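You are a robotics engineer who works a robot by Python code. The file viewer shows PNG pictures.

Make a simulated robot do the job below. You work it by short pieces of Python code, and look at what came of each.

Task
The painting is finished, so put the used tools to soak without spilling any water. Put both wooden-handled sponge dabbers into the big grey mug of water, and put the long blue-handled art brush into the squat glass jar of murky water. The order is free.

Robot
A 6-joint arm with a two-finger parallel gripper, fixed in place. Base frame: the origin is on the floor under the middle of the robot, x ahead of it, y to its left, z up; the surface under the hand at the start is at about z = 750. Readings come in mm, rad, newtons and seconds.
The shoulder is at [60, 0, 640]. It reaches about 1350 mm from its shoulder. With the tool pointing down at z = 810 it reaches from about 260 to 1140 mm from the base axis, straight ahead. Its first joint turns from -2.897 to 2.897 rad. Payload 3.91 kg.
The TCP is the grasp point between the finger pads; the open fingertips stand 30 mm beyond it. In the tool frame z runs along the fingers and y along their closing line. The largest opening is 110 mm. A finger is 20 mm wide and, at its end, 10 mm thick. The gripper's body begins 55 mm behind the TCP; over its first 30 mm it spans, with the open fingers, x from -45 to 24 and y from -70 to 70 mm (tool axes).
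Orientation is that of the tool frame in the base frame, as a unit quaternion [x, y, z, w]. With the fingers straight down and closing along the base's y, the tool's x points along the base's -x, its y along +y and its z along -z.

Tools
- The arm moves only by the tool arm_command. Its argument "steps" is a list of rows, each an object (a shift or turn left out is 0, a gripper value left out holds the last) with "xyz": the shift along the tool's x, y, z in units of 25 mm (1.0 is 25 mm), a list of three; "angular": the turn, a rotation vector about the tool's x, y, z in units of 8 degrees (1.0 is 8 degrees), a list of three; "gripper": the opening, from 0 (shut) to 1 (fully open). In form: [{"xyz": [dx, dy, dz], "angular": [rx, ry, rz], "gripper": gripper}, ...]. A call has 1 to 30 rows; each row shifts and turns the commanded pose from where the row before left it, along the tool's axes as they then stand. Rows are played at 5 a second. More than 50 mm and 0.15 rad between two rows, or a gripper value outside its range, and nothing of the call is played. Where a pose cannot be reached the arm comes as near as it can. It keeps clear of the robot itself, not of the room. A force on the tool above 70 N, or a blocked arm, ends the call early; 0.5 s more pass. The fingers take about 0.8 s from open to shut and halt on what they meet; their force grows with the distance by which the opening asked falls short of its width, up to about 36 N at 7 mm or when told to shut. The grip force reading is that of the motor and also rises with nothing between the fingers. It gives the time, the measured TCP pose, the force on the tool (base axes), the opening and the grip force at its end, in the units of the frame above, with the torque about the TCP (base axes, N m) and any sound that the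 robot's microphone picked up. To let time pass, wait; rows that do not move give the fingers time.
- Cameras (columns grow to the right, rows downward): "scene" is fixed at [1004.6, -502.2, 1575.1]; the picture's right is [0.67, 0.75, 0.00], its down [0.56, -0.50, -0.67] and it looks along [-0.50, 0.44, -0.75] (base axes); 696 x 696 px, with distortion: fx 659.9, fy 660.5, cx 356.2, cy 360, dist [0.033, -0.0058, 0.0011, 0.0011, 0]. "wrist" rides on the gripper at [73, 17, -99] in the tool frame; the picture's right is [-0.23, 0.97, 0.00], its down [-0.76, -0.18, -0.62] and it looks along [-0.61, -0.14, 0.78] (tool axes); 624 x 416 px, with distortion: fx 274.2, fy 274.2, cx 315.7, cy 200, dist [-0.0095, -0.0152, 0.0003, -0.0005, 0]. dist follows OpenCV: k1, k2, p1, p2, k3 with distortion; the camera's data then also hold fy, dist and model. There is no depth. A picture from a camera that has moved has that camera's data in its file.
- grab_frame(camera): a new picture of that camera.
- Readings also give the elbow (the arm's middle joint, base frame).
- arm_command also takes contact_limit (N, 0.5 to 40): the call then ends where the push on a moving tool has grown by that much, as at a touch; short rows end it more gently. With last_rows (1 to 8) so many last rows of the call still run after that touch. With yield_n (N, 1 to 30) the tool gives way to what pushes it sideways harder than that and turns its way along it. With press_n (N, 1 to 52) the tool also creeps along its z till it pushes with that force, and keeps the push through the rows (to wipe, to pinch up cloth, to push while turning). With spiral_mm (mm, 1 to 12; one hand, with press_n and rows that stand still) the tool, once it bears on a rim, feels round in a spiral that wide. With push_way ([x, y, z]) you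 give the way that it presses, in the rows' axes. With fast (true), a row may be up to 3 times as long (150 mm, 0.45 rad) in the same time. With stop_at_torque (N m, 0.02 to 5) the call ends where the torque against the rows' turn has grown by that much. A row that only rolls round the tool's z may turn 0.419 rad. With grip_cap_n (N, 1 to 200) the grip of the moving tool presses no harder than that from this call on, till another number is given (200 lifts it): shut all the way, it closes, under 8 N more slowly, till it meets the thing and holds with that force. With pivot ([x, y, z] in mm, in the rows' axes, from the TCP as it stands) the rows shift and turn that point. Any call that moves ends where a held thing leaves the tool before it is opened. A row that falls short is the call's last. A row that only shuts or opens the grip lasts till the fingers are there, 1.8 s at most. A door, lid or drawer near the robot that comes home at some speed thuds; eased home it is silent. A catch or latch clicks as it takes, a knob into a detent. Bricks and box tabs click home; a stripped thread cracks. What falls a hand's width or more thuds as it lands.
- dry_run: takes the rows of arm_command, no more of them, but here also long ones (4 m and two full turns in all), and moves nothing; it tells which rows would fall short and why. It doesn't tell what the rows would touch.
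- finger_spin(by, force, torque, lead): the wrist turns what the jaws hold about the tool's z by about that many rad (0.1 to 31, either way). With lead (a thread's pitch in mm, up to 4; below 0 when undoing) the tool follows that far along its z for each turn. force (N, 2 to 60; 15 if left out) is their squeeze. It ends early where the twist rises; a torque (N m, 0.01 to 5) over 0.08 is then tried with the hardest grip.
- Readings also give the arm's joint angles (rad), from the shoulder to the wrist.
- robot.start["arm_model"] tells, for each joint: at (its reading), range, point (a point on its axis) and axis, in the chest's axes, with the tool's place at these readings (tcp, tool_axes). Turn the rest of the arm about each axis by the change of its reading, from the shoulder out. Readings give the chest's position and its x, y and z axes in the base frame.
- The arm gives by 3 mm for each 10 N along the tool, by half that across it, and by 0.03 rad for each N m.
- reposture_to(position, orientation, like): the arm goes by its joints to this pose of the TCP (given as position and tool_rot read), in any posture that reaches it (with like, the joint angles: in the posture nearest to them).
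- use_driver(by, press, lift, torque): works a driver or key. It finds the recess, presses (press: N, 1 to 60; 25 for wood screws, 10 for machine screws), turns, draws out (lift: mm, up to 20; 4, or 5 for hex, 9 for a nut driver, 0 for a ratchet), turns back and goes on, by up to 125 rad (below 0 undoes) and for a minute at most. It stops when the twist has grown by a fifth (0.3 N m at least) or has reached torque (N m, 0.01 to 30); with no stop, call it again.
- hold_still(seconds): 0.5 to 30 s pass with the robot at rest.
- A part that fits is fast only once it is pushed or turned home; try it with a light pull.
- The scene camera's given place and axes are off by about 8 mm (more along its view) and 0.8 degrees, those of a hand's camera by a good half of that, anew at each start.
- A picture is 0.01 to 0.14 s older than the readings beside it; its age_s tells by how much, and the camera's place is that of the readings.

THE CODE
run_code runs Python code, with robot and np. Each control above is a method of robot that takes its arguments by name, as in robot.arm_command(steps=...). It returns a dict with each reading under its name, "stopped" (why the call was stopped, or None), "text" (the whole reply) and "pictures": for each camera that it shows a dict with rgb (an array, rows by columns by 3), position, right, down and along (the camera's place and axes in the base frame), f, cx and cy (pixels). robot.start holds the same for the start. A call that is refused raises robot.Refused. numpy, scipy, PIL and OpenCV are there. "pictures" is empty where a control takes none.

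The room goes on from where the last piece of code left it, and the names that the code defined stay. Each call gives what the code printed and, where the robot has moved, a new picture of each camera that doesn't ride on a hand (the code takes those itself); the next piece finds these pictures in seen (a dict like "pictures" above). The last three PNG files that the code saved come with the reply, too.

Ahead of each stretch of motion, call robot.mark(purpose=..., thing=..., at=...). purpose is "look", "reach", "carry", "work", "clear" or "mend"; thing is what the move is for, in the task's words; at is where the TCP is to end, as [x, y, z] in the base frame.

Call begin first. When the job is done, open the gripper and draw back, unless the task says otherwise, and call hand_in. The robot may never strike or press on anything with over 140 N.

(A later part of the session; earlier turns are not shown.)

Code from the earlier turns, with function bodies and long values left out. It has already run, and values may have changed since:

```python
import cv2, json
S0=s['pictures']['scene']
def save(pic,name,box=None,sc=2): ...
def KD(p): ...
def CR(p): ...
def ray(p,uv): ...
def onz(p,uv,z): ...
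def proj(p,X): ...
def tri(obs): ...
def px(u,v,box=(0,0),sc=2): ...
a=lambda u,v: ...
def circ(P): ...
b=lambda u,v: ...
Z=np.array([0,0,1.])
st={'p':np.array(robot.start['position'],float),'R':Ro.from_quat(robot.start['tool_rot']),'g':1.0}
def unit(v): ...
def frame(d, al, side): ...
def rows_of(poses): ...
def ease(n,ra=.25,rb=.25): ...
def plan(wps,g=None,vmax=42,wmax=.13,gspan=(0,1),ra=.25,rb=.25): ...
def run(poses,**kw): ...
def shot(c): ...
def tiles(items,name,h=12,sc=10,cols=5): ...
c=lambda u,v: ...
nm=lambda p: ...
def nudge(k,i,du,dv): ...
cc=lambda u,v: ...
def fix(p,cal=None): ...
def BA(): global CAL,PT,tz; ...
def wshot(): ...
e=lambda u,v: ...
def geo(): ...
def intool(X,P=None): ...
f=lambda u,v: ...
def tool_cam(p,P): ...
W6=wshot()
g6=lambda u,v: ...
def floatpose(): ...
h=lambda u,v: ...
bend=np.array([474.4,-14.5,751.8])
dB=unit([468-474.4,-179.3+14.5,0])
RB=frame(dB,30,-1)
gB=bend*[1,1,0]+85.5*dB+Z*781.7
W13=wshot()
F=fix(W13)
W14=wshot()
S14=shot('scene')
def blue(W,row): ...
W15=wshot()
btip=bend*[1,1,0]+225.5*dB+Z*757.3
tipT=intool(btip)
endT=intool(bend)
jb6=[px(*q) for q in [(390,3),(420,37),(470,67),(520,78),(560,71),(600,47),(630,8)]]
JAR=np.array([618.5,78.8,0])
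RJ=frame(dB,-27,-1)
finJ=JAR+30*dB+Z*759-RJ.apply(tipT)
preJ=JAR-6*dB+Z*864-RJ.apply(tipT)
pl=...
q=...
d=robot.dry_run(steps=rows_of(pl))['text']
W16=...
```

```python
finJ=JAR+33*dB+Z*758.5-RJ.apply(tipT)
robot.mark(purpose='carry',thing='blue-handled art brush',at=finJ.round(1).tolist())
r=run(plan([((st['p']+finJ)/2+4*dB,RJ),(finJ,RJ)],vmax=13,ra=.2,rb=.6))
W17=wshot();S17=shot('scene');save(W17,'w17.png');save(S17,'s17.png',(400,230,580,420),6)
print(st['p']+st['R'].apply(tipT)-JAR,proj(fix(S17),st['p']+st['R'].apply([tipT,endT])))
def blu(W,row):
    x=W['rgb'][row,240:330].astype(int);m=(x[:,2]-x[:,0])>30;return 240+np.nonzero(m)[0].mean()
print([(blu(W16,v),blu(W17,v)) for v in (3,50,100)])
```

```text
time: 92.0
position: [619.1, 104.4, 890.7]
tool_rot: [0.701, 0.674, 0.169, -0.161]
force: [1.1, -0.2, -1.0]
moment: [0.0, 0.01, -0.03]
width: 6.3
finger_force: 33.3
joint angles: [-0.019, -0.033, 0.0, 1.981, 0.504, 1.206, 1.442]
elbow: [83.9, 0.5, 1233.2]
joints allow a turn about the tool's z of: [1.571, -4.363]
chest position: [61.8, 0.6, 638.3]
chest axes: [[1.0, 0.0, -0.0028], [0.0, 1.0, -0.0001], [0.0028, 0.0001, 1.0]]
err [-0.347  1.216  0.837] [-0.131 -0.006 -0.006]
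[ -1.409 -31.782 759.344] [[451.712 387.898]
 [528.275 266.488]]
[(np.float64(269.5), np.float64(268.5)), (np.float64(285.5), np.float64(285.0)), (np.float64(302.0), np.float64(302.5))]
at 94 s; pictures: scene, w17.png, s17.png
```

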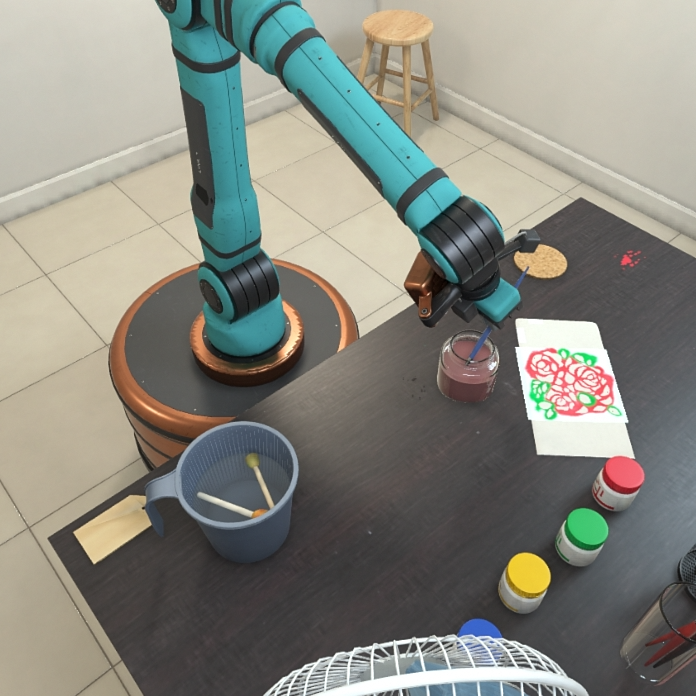

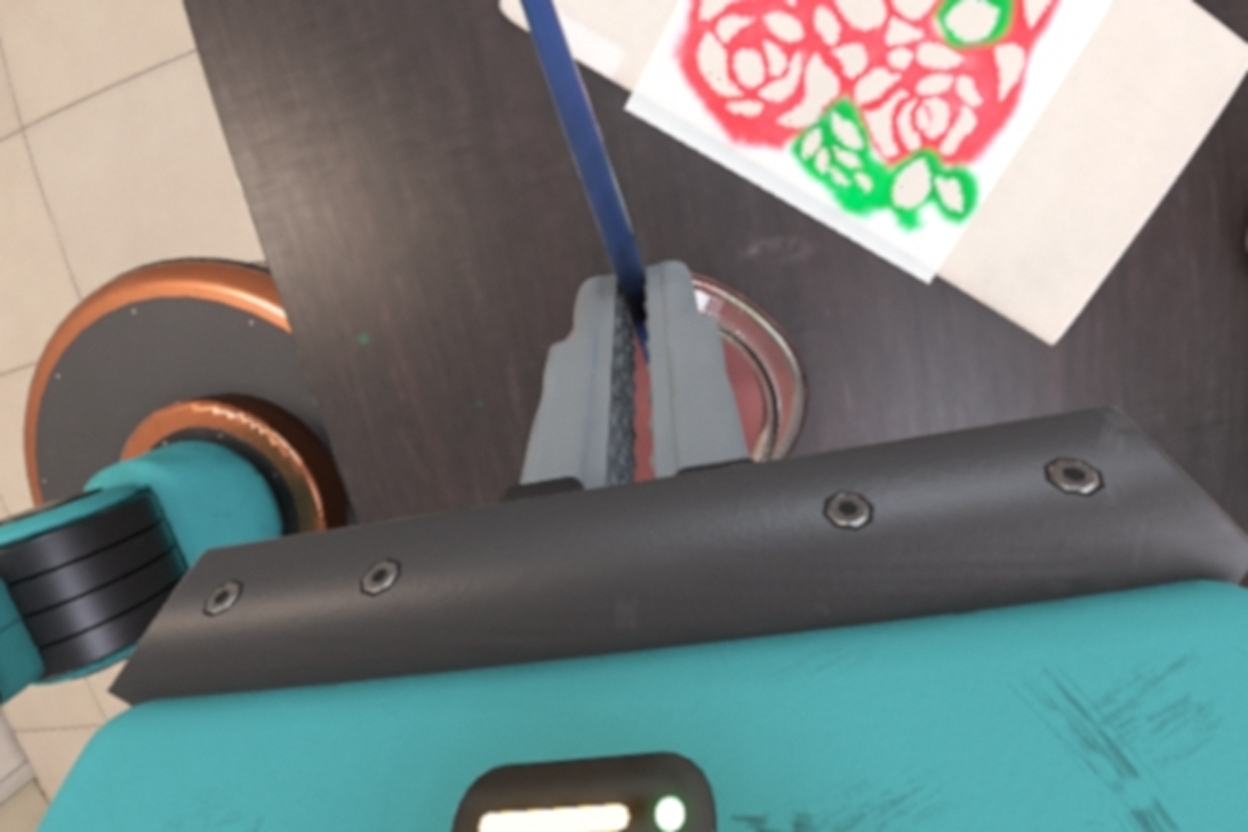

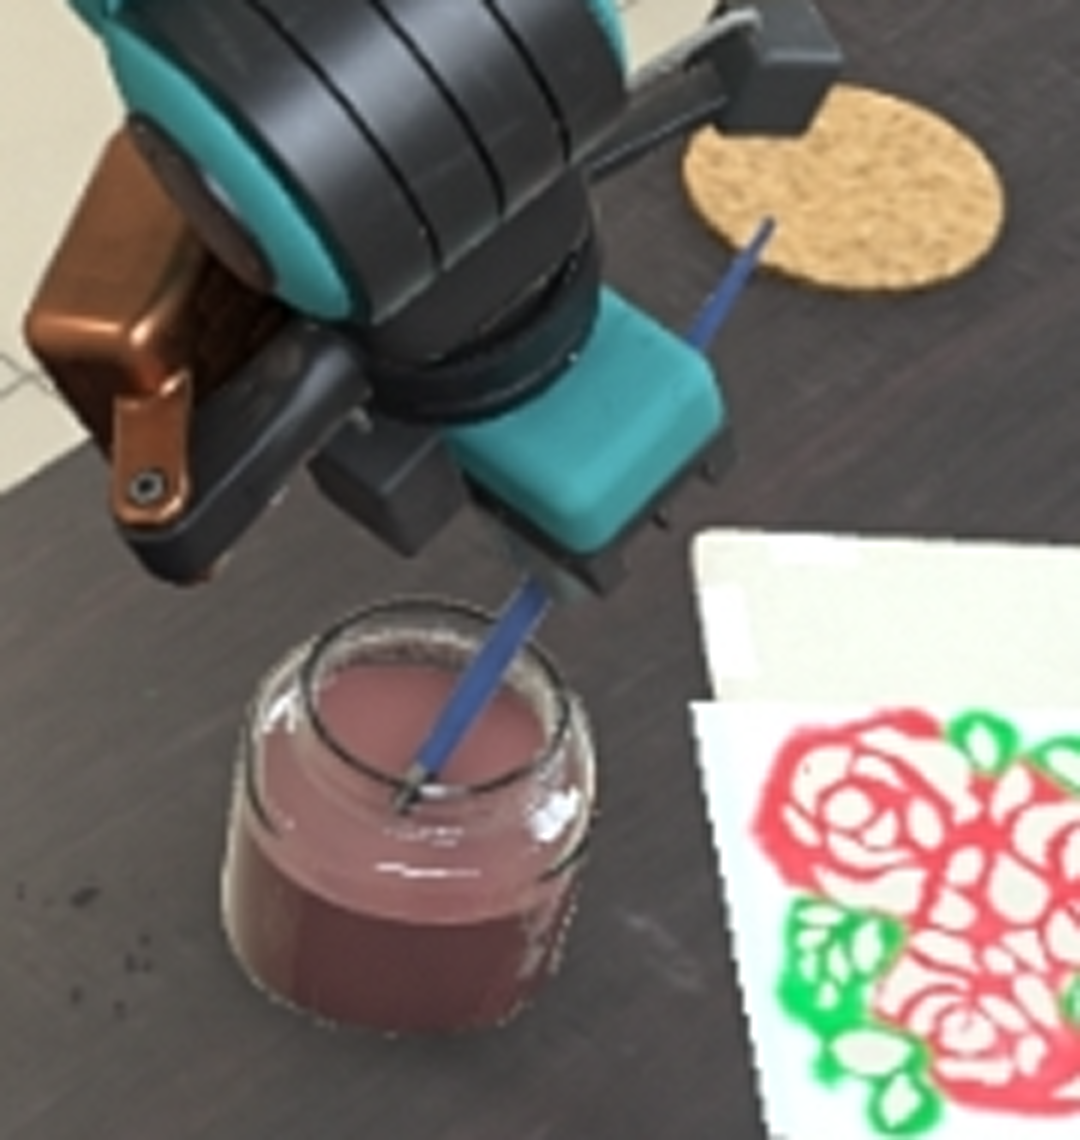

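```python
outJ=st['p']+st['R'].apply([0,0,-90])+Z*70
robot.mark(purpose='clear',thing='blue-handled art brush',at=outJ.round(1).tolist())
r=run([(st['p'],st['R'],14/110),(st['p'],st['R'],36/110)])
W18=wshot();S18=shot('scene');save(W18,'w18.png');save(S18,'s18.png',(400,230,580,420),6)
```

```text
time: 95.1
position: [619.3, 104.4, 890.3]
tool_rot: [0.701, 0.673, 0.168, -0.162]
force: [-0.2, -0.1, -0.1]
mean force: [0.03, -0.04, 0.12]
moment: [0.02, 0.0, -0.01]
width: 36.1
finger_force: 0.0
joint angles: [-0.019, -0.033, 0.0, 1.981, 0.504, 1.208, 1.443]
elbow: [85.9, 0.8, 1236.3]
joints allow a turn about the tool's z of: [1.571, -4.363]
chest position: [61.8, 0.6, 638.3]
chest axes: [[1.0, 0.0, -0.0028], [0.0, 1.0, -0.0001], [0.0028, 0.0001, 1.0]]
err [ 0.2  0.  -0.4] [0.138 0.015 0.118]
at 95 s; pictures: scene, w18.png, s18.png
```

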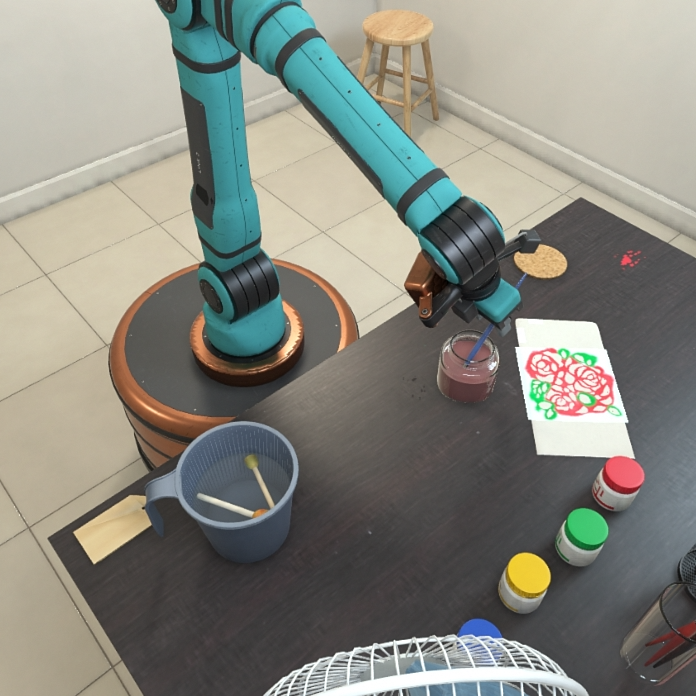

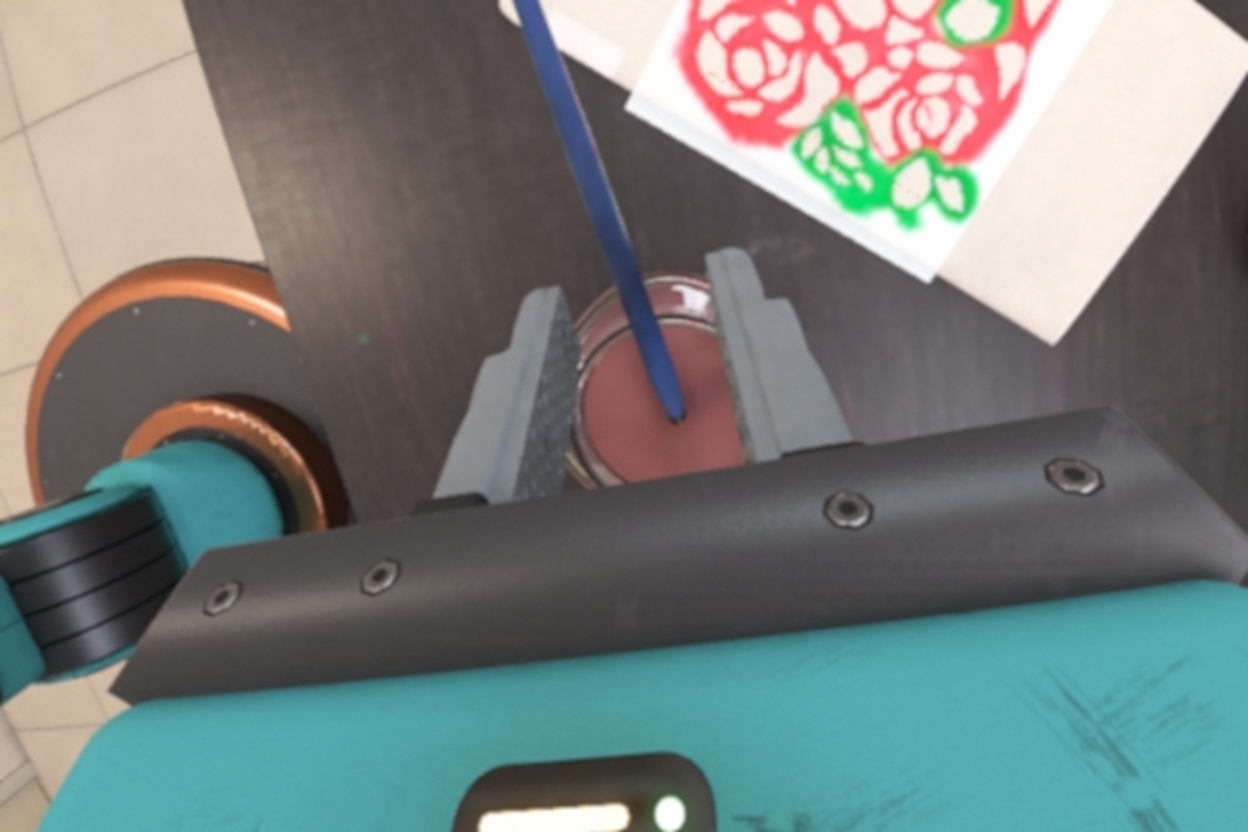

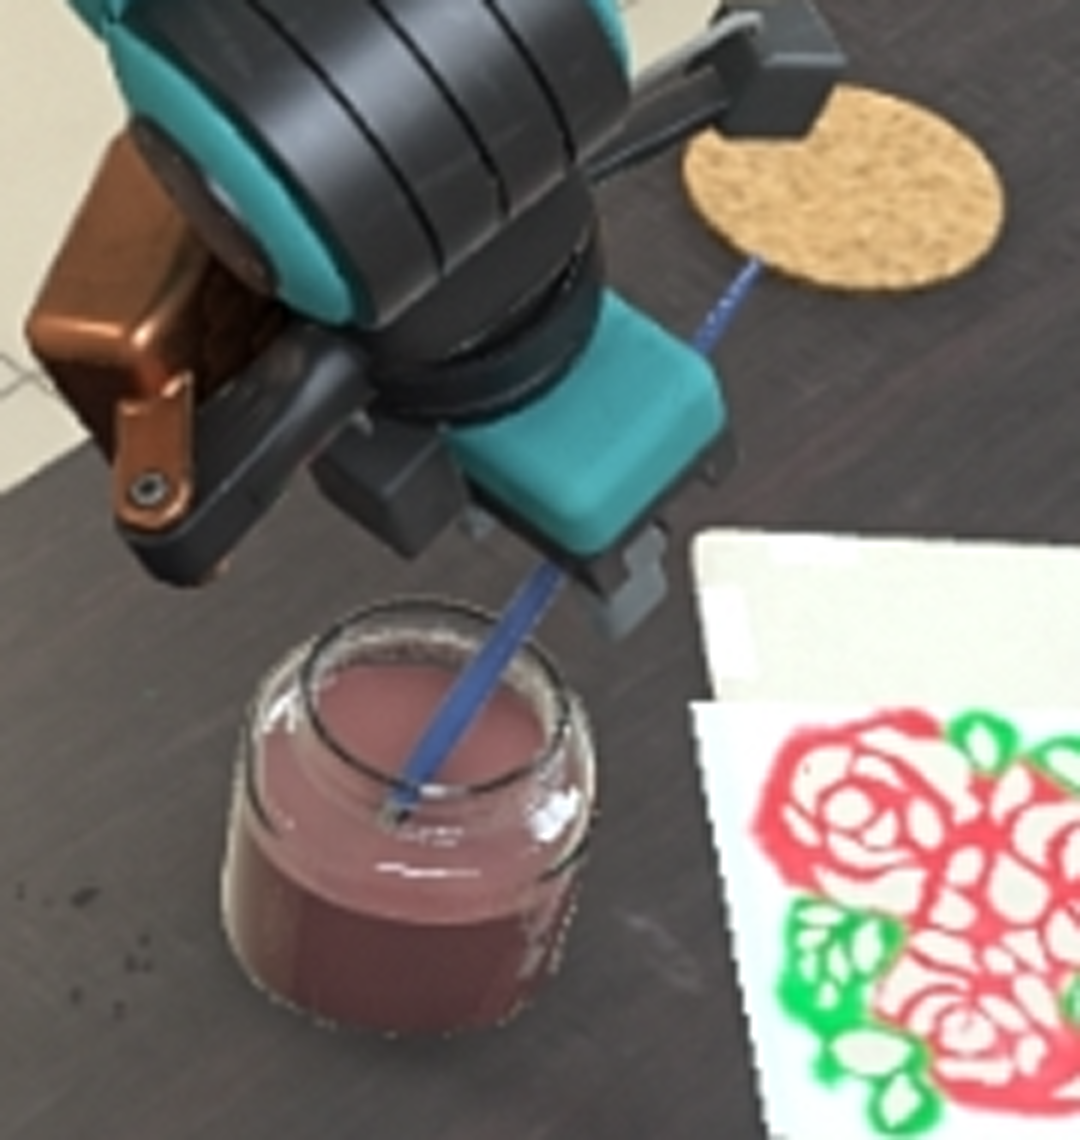

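```python
r=run(plan([(st['p']+st['R'].apply([0,0,-50]),st['R']),(outJ,st['R'])],g=1.0,vmax=30,ra=.35,rb=.3,gspan=(.1,1)))
W19=wshot();S19=shot('scene');save(W19,'w19.png');save(S19,'s19.png',(130,230,600,580),3)
df=np.abs(cv2.GaussianBlur(S19['rgb'],(0,0),1).astype(int)-cv2.GaussianBlur(S0['rgb'],(0,0),1)).max(2)
save(np.clip(df*4,0,255).astype(np.uint8),'df.png',sc=1.5)
```

```text
time: 97.3
position: [616.5, 62.3, 1041.1]
tool_rot: [0.701, 0.674, 0.169, -0.162]
force: [0.6, -0.3, 0.1]
moment: [-0.02, -0.02, -0.01]
width: 109.8
finger_force: 0.0
joint angles: [0.056, -0.077, 0.0, 1.747, 0.475, 1.485, 1.51]
elbow: [58.8, -0.5, 1233.5]
joints allow a turn about the tool's z of: [1.396, -4.363]
chest position: [61.7, 0.5, 638.3]
chest axes: [[1.0, 0.0, -0.0026], [0.0, 1.0, 0.0], [0.0026, 0.0, 1.0]]
err [-0.808 -1.288  0.205] [-0.058  0.062 -0.099]
at 97 s; pictures: scene, w19.png, s19.png, df.png
```

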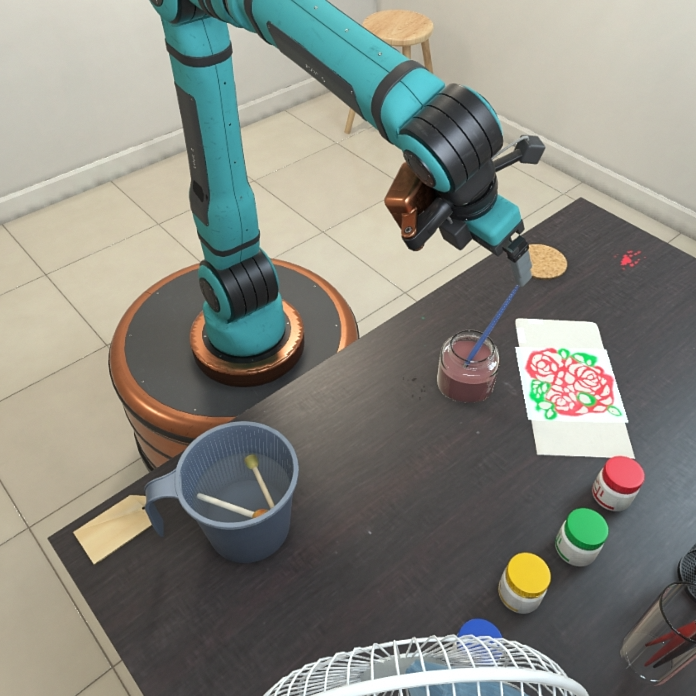

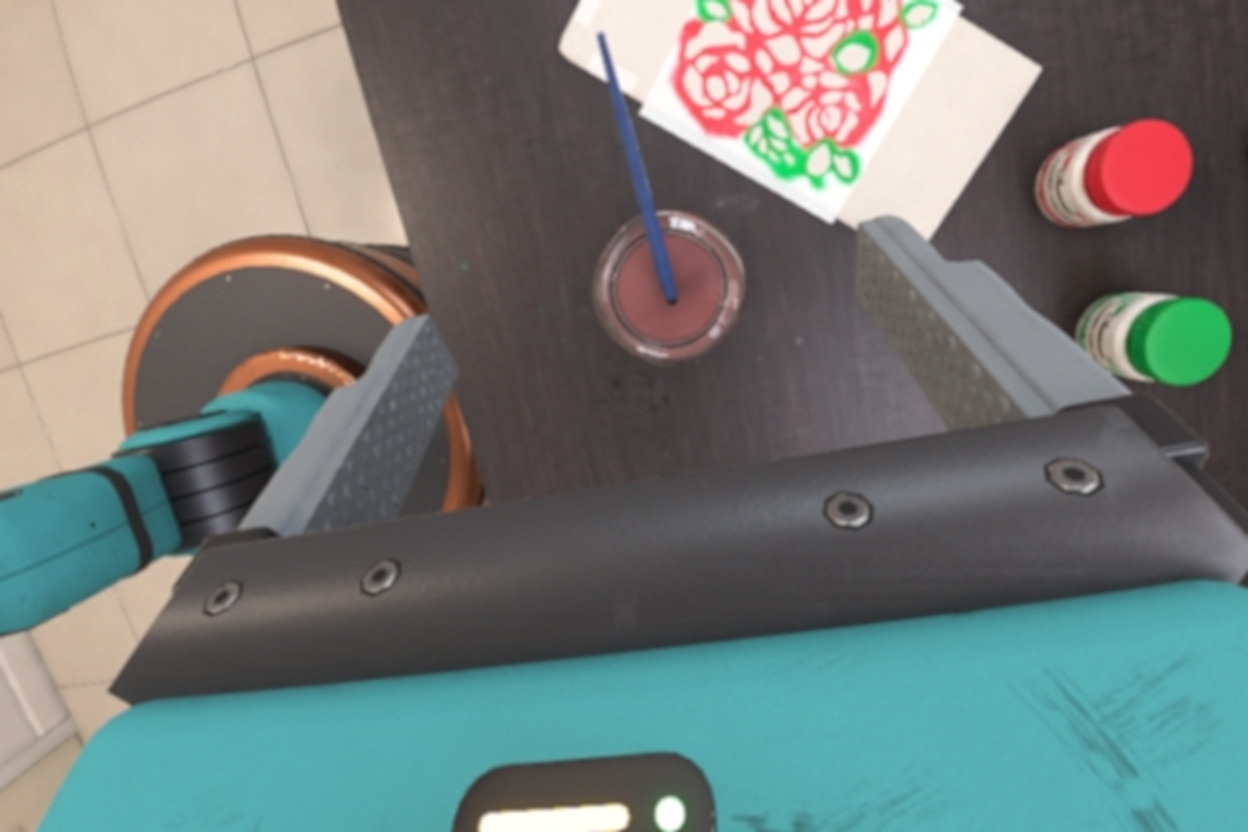

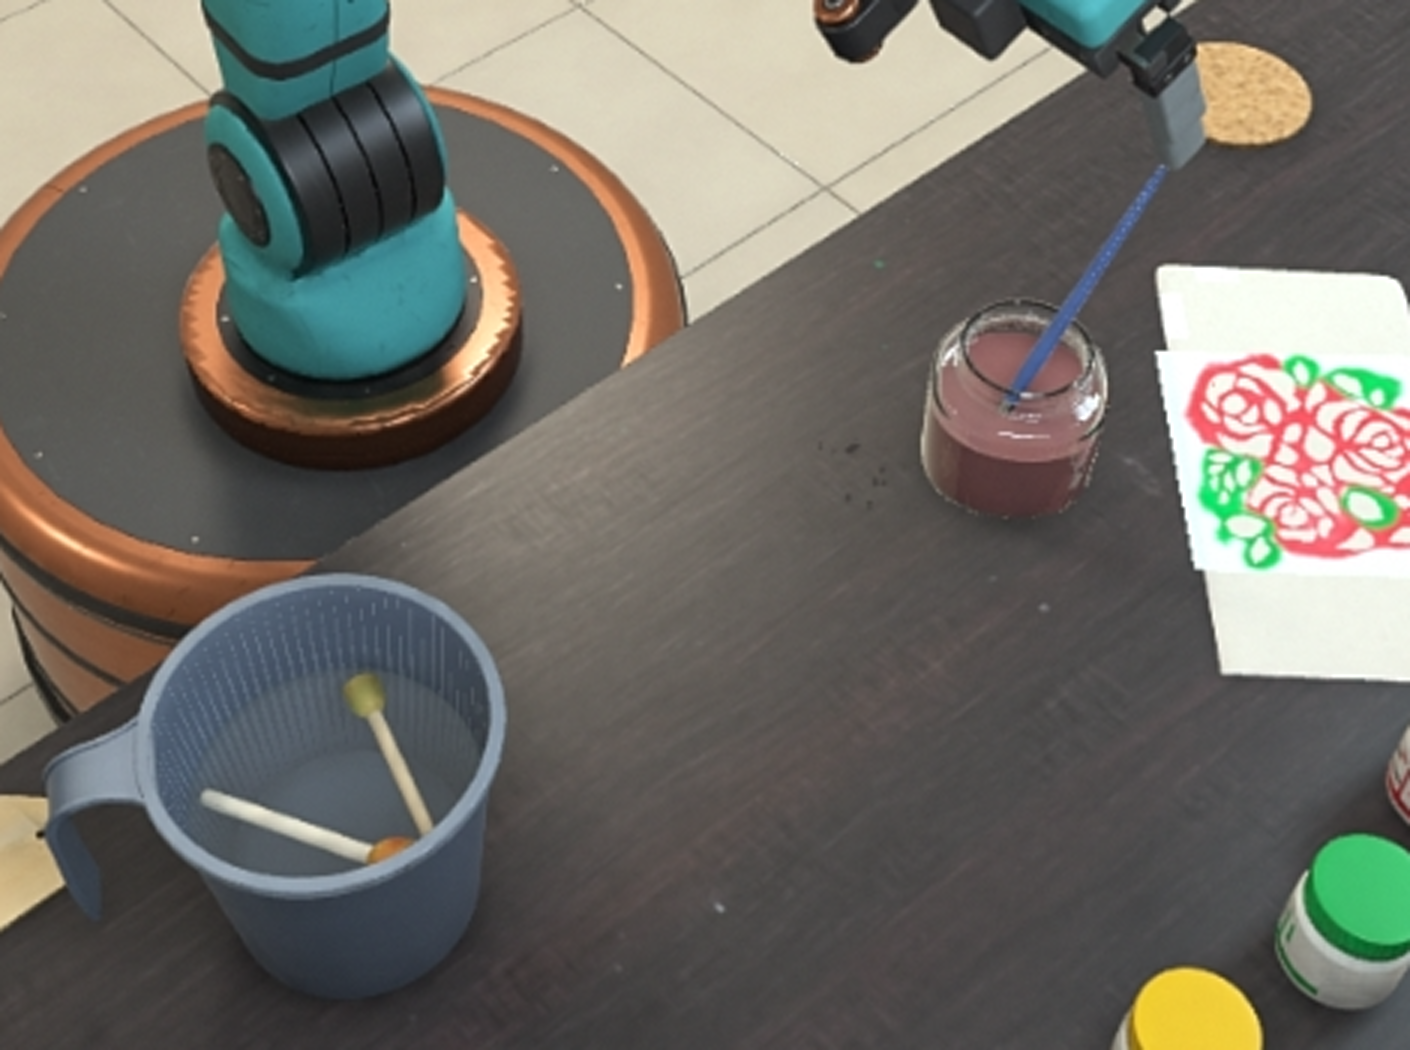

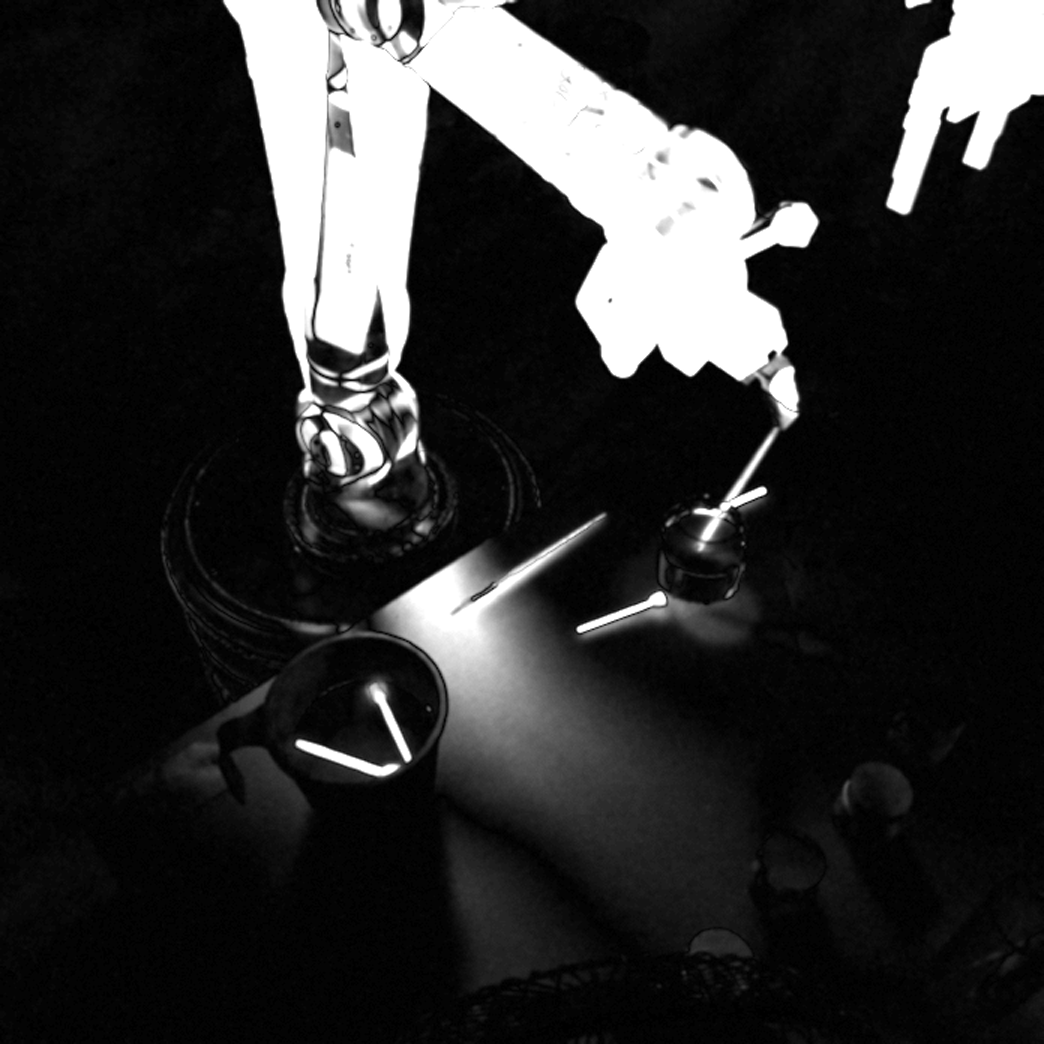

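Request:
hand_in()

```text
Handed in.
```

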